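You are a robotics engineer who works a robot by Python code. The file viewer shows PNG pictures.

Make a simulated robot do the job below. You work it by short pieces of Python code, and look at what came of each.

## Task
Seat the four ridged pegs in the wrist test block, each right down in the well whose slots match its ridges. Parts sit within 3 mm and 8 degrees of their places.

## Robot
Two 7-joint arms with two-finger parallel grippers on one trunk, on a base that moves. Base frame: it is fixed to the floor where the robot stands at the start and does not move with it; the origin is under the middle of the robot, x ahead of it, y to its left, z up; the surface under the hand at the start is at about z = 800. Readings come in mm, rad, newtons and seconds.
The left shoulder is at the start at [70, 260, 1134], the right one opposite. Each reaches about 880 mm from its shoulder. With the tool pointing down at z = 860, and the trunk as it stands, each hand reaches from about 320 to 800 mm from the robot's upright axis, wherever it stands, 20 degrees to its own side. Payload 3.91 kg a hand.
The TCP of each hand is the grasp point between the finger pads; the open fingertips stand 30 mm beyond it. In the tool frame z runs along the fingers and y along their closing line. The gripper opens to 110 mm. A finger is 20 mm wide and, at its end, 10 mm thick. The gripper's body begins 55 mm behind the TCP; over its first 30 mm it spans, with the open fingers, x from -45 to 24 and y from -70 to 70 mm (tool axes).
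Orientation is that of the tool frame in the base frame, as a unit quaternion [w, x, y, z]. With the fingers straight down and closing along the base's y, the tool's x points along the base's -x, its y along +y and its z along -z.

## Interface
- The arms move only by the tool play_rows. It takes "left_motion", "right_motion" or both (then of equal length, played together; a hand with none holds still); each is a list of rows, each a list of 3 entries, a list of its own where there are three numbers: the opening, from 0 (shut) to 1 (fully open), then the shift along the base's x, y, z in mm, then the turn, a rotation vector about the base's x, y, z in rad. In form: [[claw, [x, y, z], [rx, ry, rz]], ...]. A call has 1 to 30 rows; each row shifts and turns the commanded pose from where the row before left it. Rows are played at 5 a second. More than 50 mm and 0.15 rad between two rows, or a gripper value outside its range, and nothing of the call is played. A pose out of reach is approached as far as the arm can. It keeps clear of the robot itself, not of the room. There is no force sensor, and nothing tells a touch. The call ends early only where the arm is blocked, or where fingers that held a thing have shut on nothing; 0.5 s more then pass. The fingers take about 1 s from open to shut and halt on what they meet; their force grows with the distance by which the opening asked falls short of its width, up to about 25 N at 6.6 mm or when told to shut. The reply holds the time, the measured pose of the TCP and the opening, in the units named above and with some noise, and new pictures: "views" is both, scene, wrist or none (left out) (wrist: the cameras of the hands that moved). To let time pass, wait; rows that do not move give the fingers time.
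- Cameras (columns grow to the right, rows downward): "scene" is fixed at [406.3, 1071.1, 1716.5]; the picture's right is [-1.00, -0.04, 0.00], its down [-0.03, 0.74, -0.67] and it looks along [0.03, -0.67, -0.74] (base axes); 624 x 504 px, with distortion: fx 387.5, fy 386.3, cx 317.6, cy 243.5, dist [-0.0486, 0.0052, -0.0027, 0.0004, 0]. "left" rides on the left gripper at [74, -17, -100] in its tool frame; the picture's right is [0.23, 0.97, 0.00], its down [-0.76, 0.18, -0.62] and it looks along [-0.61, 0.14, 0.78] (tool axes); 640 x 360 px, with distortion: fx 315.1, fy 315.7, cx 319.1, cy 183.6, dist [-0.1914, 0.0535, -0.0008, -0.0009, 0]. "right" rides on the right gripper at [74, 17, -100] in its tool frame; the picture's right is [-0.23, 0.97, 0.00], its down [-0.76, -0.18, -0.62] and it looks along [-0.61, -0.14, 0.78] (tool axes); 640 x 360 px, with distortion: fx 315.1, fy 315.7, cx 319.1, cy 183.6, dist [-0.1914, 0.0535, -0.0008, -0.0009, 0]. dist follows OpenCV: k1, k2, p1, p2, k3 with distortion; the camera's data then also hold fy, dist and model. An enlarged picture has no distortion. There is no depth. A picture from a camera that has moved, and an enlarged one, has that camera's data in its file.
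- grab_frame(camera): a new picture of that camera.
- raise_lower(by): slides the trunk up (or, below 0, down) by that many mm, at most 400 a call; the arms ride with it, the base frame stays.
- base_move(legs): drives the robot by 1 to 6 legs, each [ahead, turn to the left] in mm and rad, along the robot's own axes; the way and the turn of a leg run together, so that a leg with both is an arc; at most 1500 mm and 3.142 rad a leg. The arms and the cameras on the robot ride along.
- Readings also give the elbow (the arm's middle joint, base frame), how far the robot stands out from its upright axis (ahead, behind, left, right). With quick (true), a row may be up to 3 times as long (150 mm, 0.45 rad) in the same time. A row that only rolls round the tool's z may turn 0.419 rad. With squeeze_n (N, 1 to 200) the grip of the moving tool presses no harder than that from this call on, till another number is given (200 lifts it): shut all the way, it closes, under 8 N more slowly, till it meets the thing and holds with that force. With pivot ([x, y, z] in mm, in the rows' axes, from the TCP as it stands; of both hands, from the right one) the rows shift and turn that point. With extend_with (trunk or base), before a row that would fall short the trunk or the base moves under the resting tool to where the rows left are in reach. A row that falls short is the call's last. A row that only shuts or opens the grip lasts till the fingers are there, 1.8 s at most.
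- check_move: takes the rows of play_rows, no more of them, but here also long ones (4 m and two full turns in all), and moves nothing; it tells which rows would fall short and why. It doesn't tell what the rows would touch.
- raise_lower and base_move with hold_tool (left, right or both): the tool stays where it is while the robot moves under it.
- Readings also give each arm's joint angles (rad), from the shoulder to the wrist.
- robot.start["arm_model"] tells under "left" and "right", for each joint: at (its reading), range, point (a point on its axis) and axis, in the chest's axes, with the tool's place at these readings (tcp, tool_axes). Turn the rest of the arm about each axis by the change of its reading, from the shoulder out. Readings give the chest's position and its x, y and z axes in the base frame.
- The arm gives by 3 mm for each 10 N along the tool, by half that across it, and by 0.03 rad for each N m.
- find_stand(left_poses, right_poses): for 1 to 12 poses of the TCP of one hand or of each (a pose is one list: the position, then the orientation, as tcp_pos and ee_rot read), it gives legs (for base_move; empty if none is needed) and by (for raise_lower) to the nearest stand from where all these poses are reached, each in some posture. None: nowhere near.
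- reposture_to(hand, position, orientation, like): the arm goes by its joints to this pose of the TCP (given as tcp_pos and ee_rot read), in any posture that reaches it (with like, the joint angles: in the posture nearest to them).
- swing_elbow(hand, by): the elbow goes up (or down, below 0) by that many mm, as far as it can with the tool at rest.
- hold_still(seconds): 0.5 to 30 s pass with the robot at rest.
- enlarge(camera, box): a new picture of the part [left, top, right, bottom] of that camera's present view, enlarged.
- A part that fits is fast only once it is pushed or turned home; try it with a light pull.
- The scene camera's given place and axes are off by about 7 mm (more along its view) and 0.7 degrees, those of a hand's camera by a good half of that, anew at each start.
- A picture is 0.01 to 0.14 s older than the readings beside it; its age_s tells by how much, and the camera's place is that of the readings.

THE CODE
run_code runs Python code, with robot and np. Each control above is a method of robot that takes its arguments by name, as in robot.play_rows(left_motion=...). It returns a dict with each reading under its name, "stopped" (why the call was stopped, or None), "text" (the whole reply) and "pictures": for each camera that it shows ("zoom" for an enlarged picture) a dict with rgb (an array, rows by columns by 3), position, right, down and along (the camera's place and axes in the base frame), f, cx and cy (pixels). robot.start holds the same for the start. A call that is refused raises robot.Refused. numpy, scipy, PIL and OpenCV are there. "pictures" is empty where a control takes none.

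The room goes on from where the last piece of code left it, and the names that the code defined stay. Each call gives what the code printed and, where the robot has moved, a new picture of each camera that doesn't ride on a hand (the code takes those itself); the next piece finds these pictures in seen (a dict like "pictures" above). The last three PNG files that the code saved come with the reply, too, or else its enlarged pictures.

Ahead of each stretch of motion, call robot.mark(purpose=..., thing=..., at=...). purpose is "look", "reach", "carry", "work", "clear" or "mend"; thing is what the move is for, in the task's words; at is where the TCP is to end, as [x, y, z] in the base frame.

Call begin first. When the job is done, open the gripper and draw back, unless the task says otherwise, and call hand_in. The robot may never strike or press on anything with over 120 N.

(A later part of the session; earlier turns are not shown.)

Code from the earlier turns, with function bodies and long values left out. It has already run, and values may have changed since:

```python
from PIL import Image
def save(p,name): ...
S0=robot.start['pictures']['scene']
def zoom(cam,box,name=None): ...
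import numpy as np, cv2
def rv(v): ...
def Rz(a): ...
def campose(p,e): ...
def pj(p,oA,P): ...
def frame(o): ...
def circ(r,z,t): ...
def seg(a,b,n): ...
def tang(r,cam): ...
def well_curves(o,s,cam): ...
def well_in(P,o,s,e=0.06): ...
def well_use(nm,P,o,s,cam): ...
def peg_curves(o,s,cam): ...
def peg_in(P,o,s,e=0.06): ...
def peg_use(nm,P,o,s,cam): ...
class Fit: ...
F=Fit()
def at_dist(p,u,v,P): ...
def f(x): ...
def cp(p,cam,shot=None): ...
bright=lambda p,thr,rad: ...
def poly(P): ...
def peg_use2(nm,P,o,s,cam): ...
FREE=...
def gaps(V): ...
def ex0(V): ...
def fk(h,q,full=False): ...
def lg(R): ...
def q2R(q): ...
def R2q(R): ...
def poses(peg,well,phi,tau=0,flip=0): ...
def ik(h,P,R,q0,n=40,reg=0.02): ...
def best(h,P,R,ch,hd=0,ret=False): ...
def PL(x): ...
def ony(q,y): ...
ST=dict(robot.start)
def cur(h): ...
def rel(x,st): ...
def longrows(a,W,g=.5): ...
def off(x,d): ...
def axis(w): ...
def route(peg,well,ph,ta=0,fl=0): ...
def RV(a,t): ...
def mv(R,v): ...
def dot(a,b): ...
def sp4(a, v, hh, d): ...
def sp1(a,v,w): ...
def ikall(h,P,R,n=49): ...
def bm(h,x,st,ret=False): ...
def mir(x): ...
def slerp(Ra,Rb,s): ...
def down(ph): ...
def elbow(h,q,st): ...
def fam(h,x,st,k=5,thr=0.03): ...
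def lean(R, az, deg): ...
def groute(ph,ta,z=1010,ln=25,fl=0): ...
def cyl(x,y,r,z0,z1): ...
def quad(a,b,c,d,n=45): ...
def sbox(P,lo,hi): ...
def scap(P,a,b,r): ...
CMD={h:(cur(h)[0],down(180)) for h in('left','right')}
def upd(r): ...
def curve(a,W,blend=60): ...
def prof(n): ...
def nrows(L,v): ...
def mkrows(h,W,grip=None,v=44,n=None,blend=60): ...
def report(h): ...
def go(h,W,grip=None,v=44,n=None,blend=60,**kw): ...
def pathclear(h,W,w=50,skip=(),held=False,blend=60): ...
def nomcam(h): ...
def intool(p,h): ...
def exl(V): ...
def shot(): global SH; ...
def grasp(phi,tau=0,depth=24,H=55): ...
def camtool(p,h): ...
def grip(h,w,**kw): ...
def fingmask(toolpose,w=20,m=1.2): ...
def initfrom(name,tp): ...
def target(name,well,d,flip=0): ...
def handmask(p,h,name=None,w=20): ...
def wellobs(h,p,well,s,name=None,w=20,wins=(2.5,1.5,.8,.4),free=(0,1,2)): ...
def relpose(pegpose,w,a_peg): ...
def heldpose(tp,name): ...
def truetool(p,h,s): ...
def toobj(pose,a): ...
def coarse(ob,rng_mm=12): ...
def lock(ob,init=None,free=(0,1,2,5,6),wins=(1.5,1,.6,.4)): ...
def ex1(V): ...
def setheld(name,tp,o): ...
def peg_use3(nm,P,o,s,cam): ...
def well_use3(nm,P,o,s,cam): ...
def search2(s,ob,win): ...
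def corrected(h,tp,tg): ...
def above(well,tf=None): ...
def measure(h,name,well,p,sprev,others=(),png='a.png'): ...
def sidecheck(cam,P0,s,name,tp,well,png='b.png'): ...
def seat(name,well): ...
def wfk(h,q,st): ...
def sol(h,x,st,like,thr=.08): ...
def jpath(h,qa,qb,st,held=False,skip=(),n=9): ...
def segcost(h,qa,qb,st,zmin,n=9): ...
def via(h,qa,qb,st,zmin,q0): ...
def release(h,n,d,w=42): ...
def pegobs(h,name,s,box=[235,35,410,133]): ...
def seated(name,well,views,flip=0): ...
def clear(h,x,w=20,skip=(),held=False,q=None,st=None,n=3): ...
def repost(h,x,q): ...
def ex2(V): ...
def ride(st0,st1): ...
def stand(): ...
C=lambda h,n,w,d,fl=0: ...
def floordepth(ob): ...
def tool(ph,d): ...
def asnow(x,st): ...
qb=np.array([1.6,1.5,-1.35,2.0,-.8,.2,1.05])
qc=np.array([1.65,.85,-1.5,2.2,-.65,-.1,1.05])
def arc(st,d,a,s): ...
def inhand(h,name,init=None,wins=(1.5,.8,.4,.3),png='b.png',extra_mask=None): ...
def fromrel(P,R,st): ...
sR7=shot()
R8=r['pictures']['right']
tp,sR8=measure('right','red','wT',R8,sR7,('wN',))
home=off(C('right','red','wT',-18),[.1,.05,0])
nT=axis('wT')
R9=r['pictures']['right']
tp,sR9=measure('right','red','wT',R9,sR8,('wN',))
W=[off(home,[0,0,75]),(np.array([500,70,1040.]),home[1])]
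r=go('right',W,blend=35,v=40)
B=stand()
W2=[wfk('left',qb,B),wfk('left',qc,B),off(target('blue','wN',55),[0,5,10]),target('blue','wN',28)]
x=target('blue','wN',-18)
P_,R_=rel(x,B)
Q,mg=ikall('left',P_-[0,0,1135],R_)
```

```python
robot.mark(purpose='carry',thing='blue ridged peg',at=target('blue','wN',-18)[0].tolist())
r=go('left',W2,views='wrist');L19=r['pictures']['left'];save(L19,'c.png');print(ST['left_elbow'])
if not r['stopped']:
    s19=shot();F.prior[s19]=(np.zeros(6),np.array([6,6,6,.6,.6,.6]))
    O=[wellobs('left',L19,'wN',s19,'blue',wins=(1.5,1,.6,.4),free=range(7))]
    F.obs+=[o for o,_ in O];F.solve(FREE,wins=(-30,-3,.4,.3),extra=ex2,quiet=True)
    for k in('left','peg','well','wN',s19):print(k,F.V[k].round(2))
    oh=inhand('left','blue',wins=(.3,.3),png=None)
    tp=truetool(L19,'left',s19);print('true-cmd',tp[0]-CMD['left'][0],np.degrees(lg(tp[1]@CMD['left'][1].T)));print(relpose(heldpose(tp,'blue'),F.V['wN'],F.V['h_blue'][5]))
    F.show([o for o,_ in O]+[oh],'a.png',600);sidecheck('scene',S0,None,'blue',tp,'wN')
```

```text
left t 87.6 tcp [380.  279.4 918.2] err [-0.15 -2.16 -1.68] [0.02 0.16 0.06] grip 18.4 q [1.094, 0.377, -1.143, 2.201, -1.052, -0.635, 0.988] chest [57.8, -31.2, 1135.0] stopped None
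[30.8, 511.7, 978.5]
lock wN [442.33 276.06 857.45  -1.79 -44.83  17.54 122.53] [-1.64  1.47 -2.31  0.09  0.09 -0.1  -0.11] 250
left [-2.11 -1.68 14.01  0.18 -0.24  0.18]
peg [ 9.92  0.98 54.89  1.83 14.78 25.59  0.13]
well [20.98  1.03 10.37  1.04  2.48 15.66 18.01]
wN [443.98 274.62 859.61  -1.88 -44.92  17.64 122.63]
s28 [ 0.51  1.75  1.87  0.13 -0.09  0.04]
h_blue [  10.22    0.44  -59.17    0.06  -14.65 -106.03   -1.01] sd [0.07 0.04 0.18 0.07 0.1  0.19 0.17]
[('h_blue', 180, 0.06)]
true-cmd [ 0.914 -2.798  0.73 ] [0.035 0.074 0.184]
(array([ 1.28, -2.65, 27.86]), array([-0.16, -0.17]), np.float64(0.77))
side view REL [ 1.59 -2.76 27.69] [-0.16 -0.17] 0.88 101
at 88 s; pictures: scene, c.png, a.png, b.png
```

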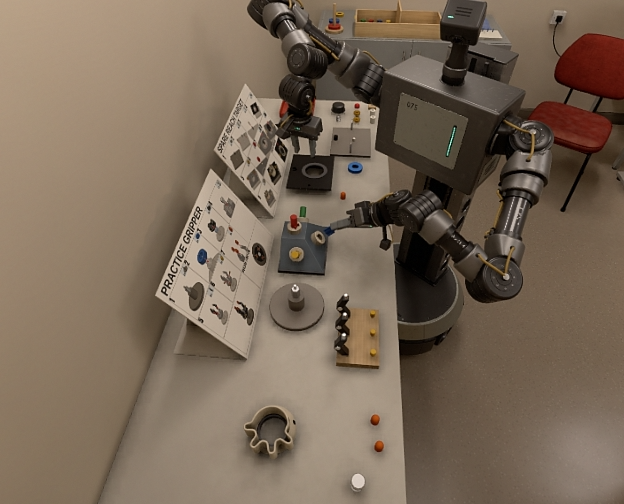

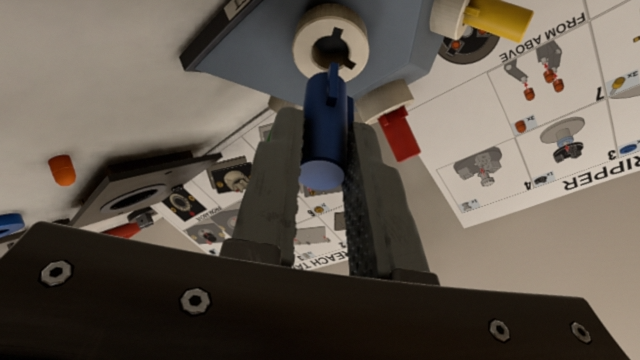

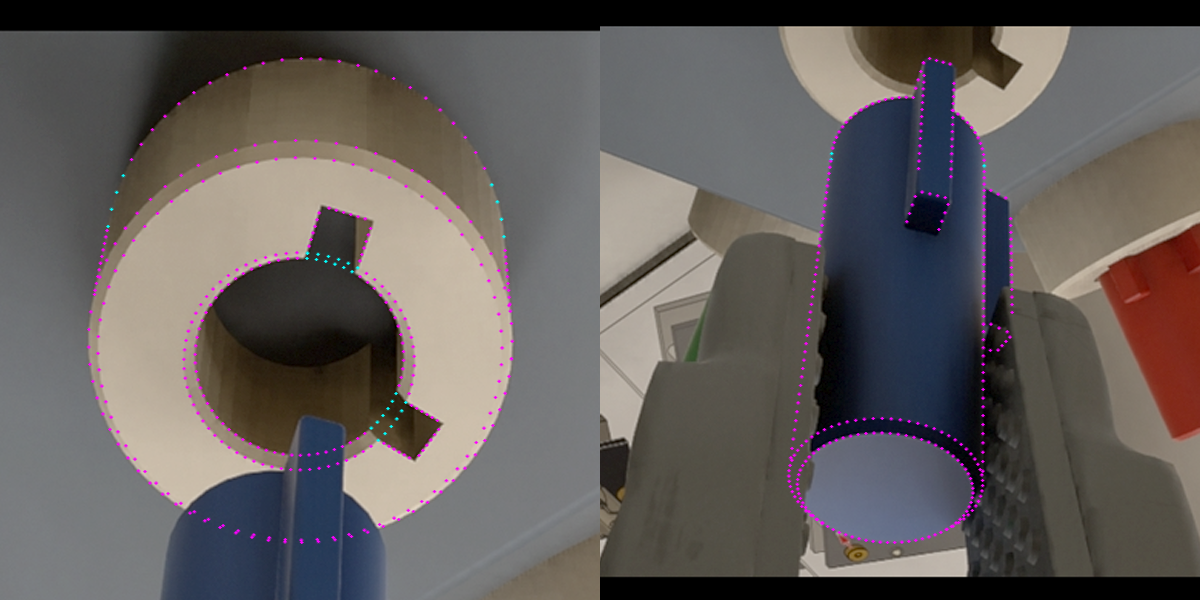

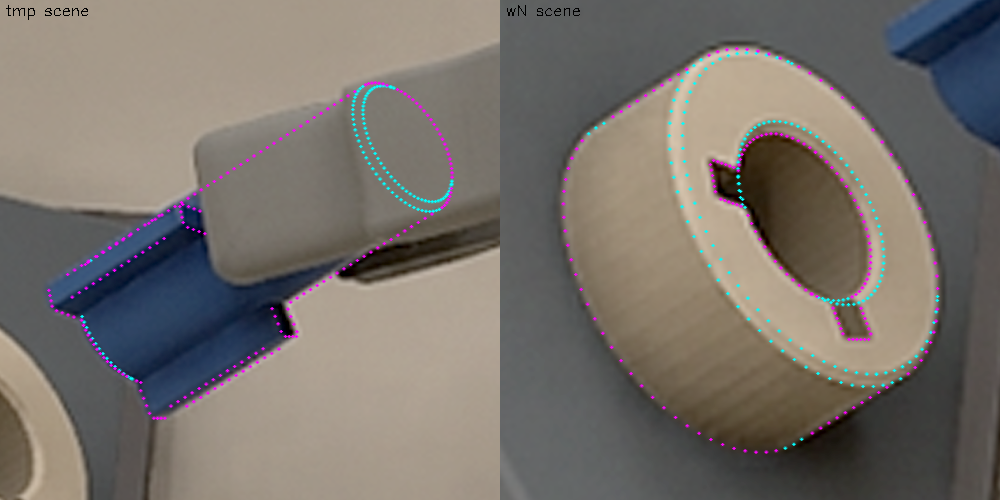

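```python
r=go('left',[C('left','blue','wN',15),C('left','blue','wN',3)],v=10,blend=5,views='wrist');L20=r['pictures']['left']
tp,s20=measure('left','blue','wN',L20,s19,());sidecheck('scene',S0,None,'blue',tp,'wN')
```

```text
left t 88.8 tcp [396.7 282.5 901.1] err [-0.29 -1.17 -0.35] [ 0.14 -0.1   0.44] grip 18.4 q [1.049, 0.356, -1.145, 2.117, -0.998, -0.63, 0.859] chest [57.8, -31.0, 1134.9] stopped None
lock wN [444.13 272.94 859.95  -1.88 -44.92  17.64 122.63] [ 0.16 -1.68  0.34  0.    0.    0.    0.  ] 55
h_blue [  10.33    0.49  -59.11    0.1   -14.73 -105.86   -0.83] sd [0.07 0.04 0.16 0.07 0.1  0.17 0.15]
[('h_blue', 174, 0.05)]
in-hand change [ 0.1   0.05  0.06  0.04 -0.08  0.18  0.18] npts [153]
REL foot [0.67 1.62 3.92] [-0.01 -0.17] 0.21  true-cmd [ 0.78 -1.35  1.8 ]
side view REL [1.15 1.28 3.86] [-0.01 -0.17] 0.22 93
at 89 s; pictures: scene, a.png, b.png
```

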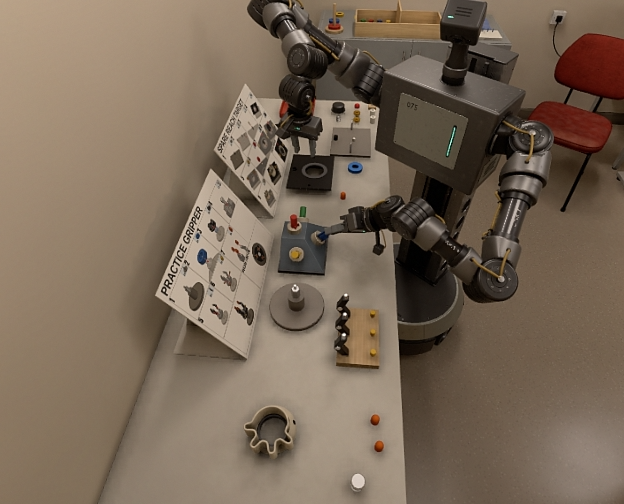

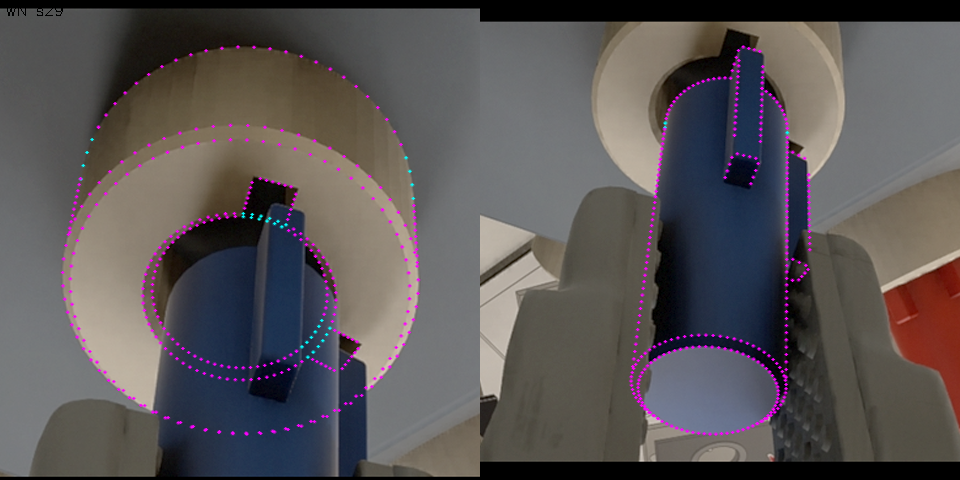

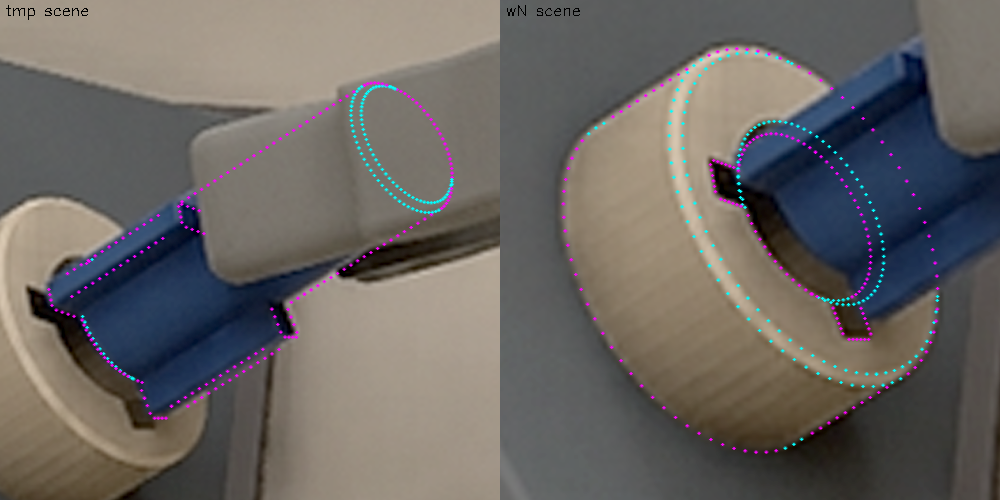

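```python
Rw=frame(F.V['wN'])[1];dd=Rw@np.array([-.15,.1,0])
robot.mark(purpose='work',thing='blue ridged peg',at=C('left','blue','wN',-18)[0].tolist())
r=go('left',[off(C('left','blue','wN',2.7),dd),off(C('left','blue','wN',-4),dd)],v=2.3,blend=.5,views='wrist');L21=r['pictures']['left']
tp,s21=measure('left','blue','wN',L21,s20,());sidecheck('scene',S0,None,'blue',tp,'wN')
```

```text
left t 90.5 tcp [402.  282.5 894.1] err [-0.01  0.41 -1.22] [ 0.16 -0.06  0.14] grip 18.8 q [1.031, 0.349, -1.145, 2.091, -0.977, -0.625, 0.813] chest [57.8, -31.1, 1135.0] stopped None
lock wN [445.06 275.04 858.36  -1.88 -44.92  17.64 122.63] [ 1.08  0.42 -1.25  0.    0.    0.    0.  ] 73
h_blue [  10.44    0.45  -59.      0.05  -14.77 -105.63   -0.61] sd [0.18 0.07 0.2  0.08 0.14 0.19 0.18]
[('h_blue', 133, 0.05)]
in-hand change [ 0.11 -0.04  0.11 -0.05 -0.05  0.23  0.21] npts [136]
REL foot [-0.77  0.73 -3.69] [0.04 0.16] 0.21  true-cmd [ 0.27 -0.62  1.57]
side view REL [-0.16  0.38 -3.83] [0.04 0.16] 0.08 57
at 91 s; pictures: scene, a.png, b.png
```

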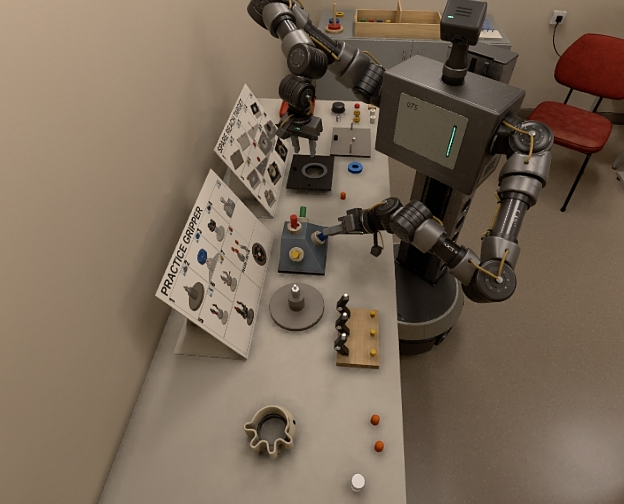

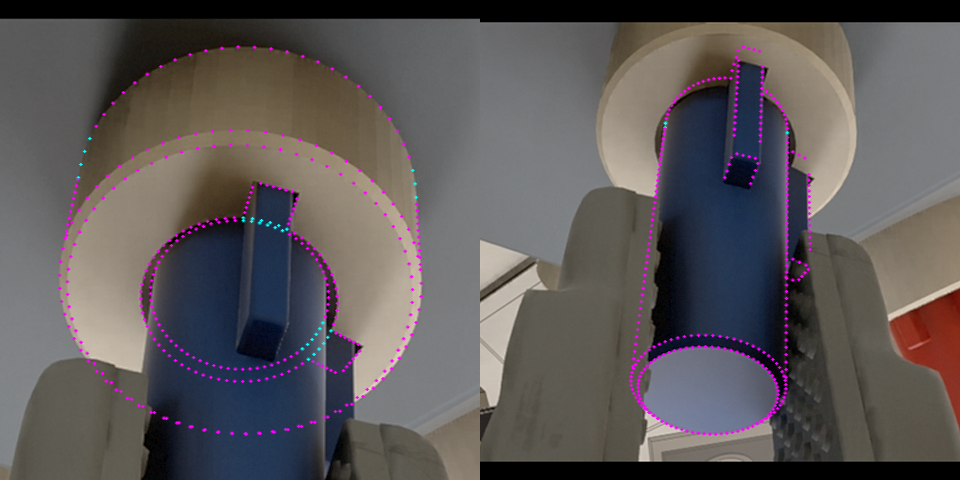

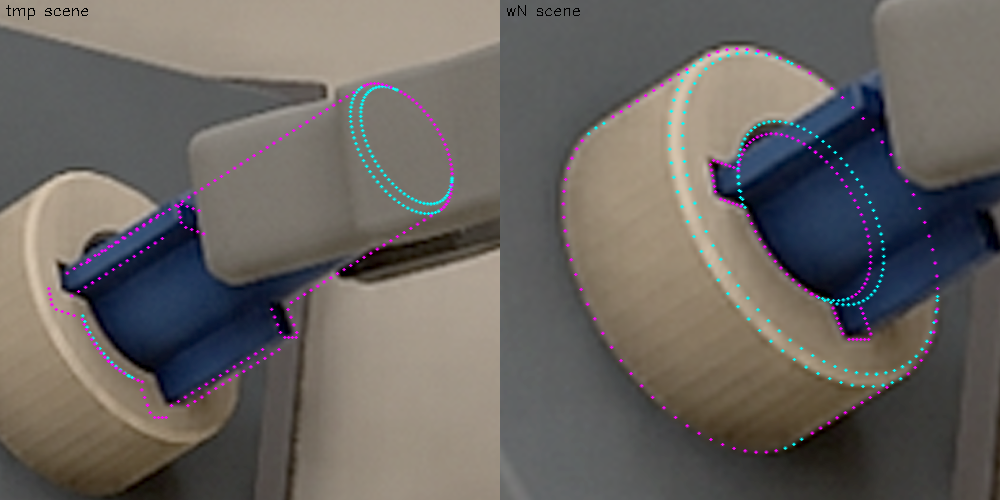

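```python
home=off(C('left','blue','wN',-18),Rw@np.array([-.3,.2,0]));nN=axis('wN')
r=go('left',[off(home,-nN*2.5)],v=4.5,views='wrist');L22=r['pictures']['left']
tp,s22=measure('left','blue','wN',L22,s21,());sidecheck('scene',S0,None,'blue',tp,'wN')
```

```text
left t 92.1 tcp [412.3 279.7 885.6] err [-1.88 -1.22  1.83] [-0.2  -0.11  0.26] grip 18.8 q [1.009, 0.33, -1.15, 2.042, -0.942, -0.625, 0.75] chest [56.8, -31.3, 1134.1] stopped None
lock wN [444.05 275.62 861.55  -1.88 -44.92  17.64 122.63] [0.07 1.   1.94 0.   0.   0.   0.  ] 49
h_blue [  10.51    0.35  -59.03   -0.07  -14.87 -105.55   -0.54] sd [0.22 0.11 0.23 0.11 0.15 0.26 0.25]
[('h_blue', 91, 0.05)]
in-hand change [ 0.06 -0.1  -0.03 -0.12 -0.09  0.08  0.07] npts [106]
REL foot [  0.21   0.42 -17.68] [-0.11 -0.02] 0.27  true-cmd [-1.47 -0.29  3.85]
side view REL [  0.79   0.06 -17.79] [-0.11 -0.02] 0.07 27
at 92 s; pictures: scene, a.png, b.png
```

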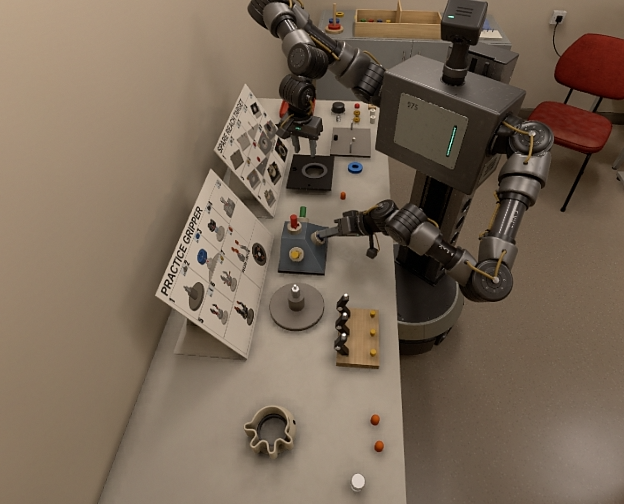

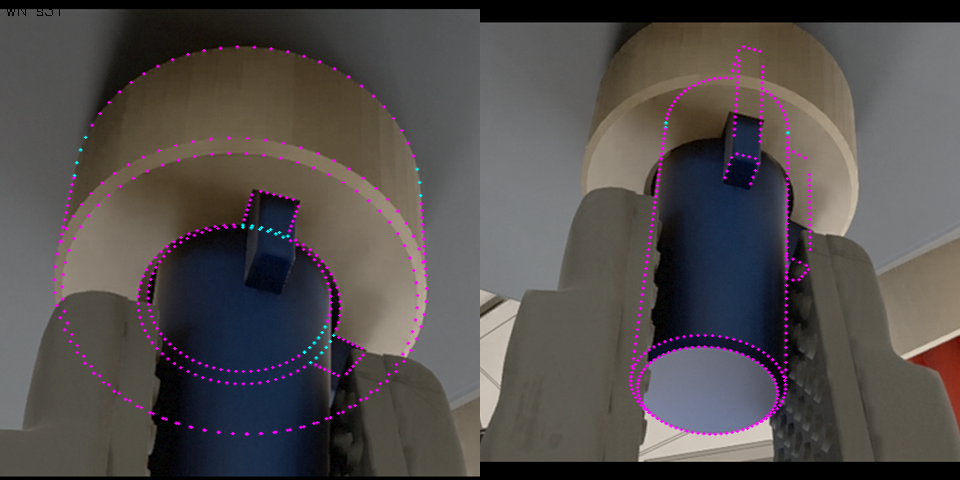

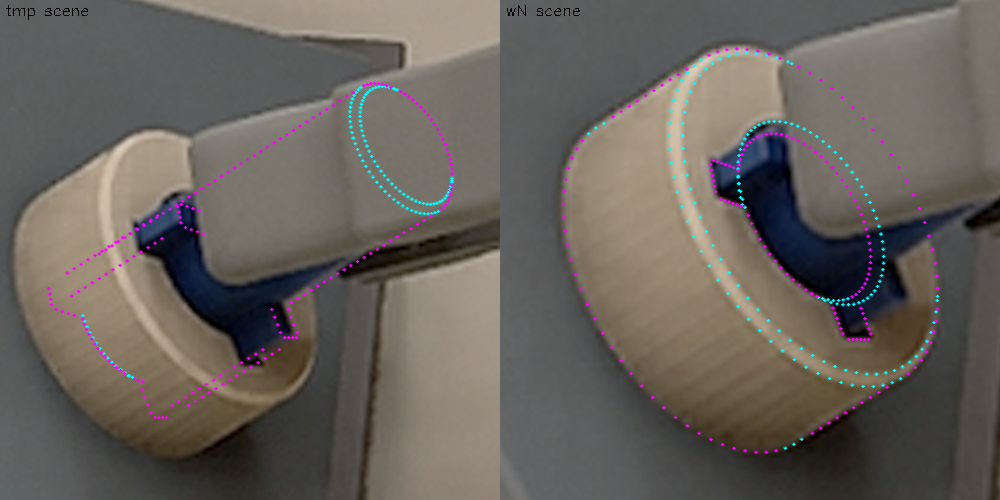

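```python
seat('blue','wN');W=[off(home,nN*55),off(home,nN*70+[-5,45,75])]
print(min(pathclear('left',W,70,['wN','blue'],blend=20)[3:],key=lambda c:c[1]),robot.check_move(left_motion=longrows(CMD['left'],W))['text'])
robot.mark(purpose='clear',thing='blue ridged peg',at=W[-1][0].tolist())
release('left',nN,2.4);r=go('left',W,grip=70,blend=20,v=36)
ims=[]
for n_,w_ in(('yellow','wL'),('green','wR'),('red','wT'),('blue','wN')): ims+=seated(n_,w_,[('scene',S0,None)])
Image.fromarray(np.hstack(ims)).save('a.png');zoom('scene',[252,195,356,279],'b.png')
S1=robot.grab_frame(camera='scene')['pictures']['scene']
Image.fromarray(cv2.resize(np.hstack([S0['rgb'][70:,140:420],S1['rgb'][70:,140:420],np.clip(3*abs(S0['rgb'].astype(float)-S1['rgb']),0,255)[70:,140:420]]).astype(np.uint8),None,fx=1.8,fy=1.8)).save('c.png')
```

```text
(0.21, 48, 'block', 'fing') every row is in reach
left t 92.7 tcp [412.8 279.7 885.4] err [ 0.31 -1.29 -0.06] [-0.2  -0.11  0.26] grip 41.6 q [1.009, 0.332, -1.15, 2.044, -0.944, -0.627, 0.752] chest [57.9, -31.6, 1134.3] stopped None
left t 94.5 tcp [ 358.1  329.8 1009. ] err [ 0.1   1.74 -1.07] [-0.27 -0.35  0.37] grip 69.5 q [1.312, 0.49, -1.028, 2.246, -1.169, -0.368, 1.164] chest [57.9, -31.5, 1134.3] stopped None
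yellow in wL foot, tilt, turn: [  0.44   0.19 -17.97] [-0.06  0.14] -1.23
green in wR foot, tilt, turn: [  0.31  -0.22 -16.96] [-0.5  -3.16] -1.73
red in wT foot, tilt, turn: [ -0.18  -0.37 -18.2 ] [ 0.21 -0.54] 0.17
blue in wN foot, tilt, turn: [ -0.26  -0.   -18.11] [-1.81 -0.78] 0.69
at 94 s; pictures: scene, a.png, b.png, c.png
```

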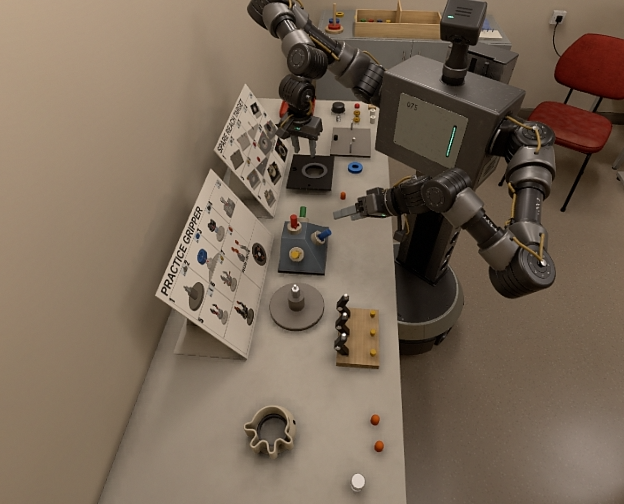

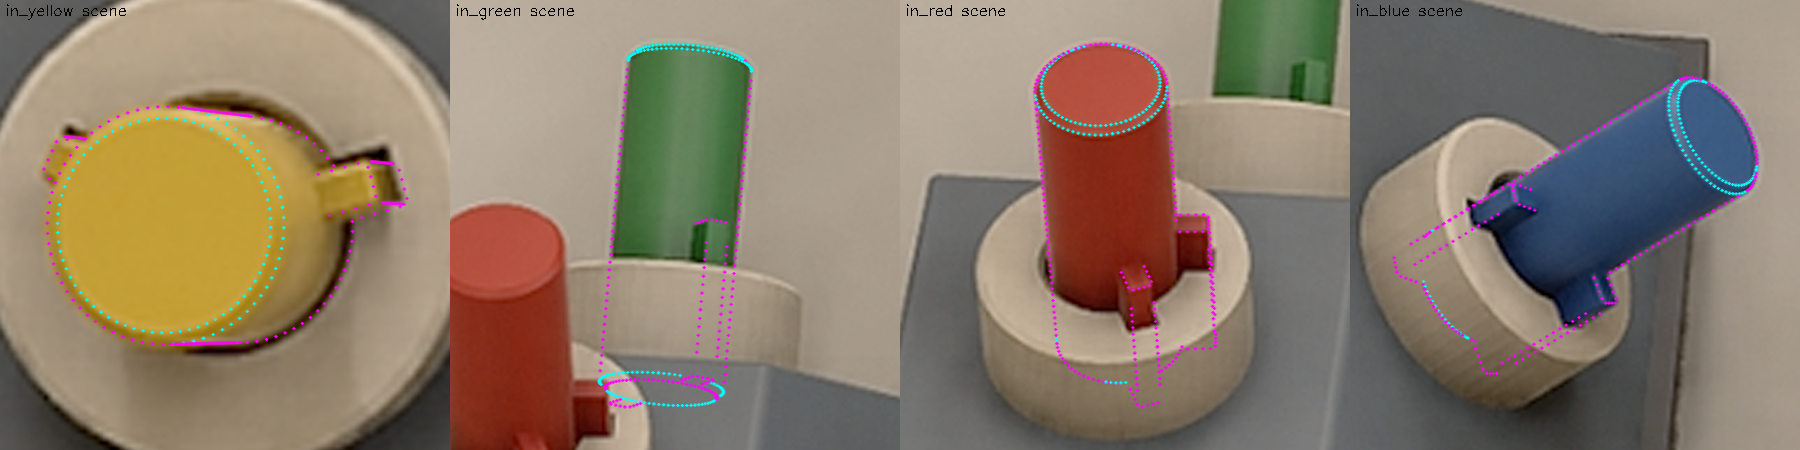

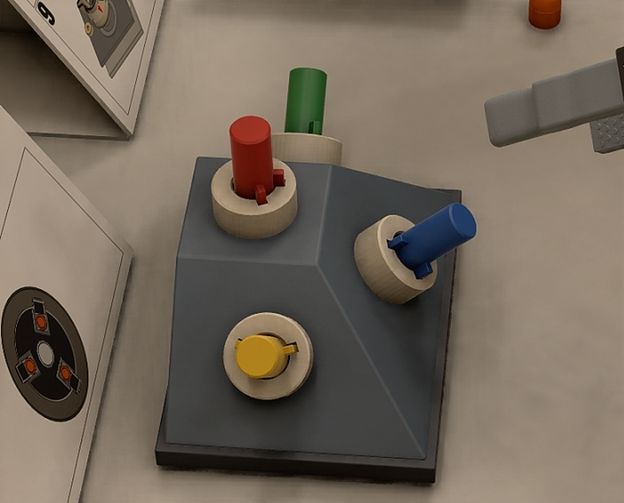

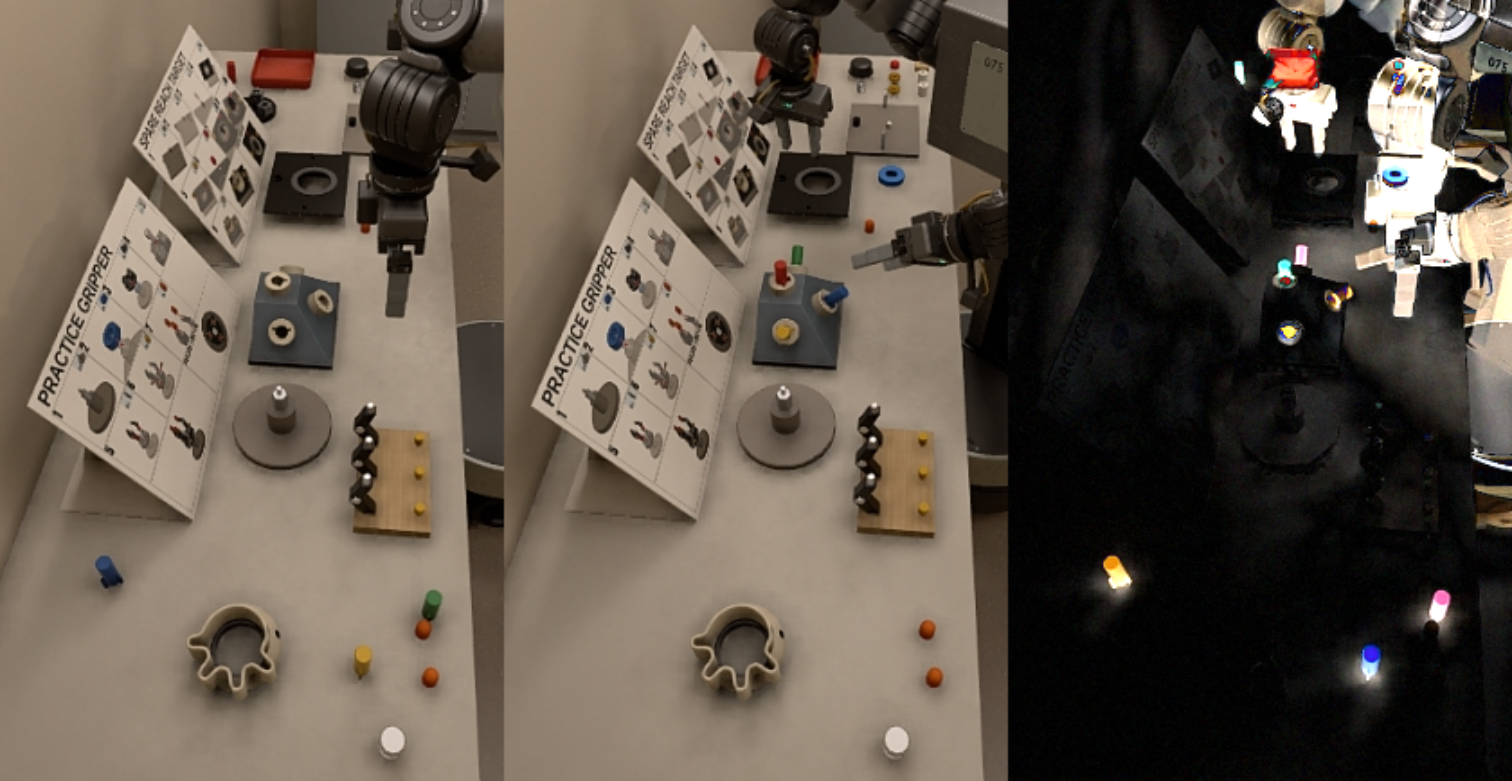

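Request:
hand_in()

```text
Handed in.
```

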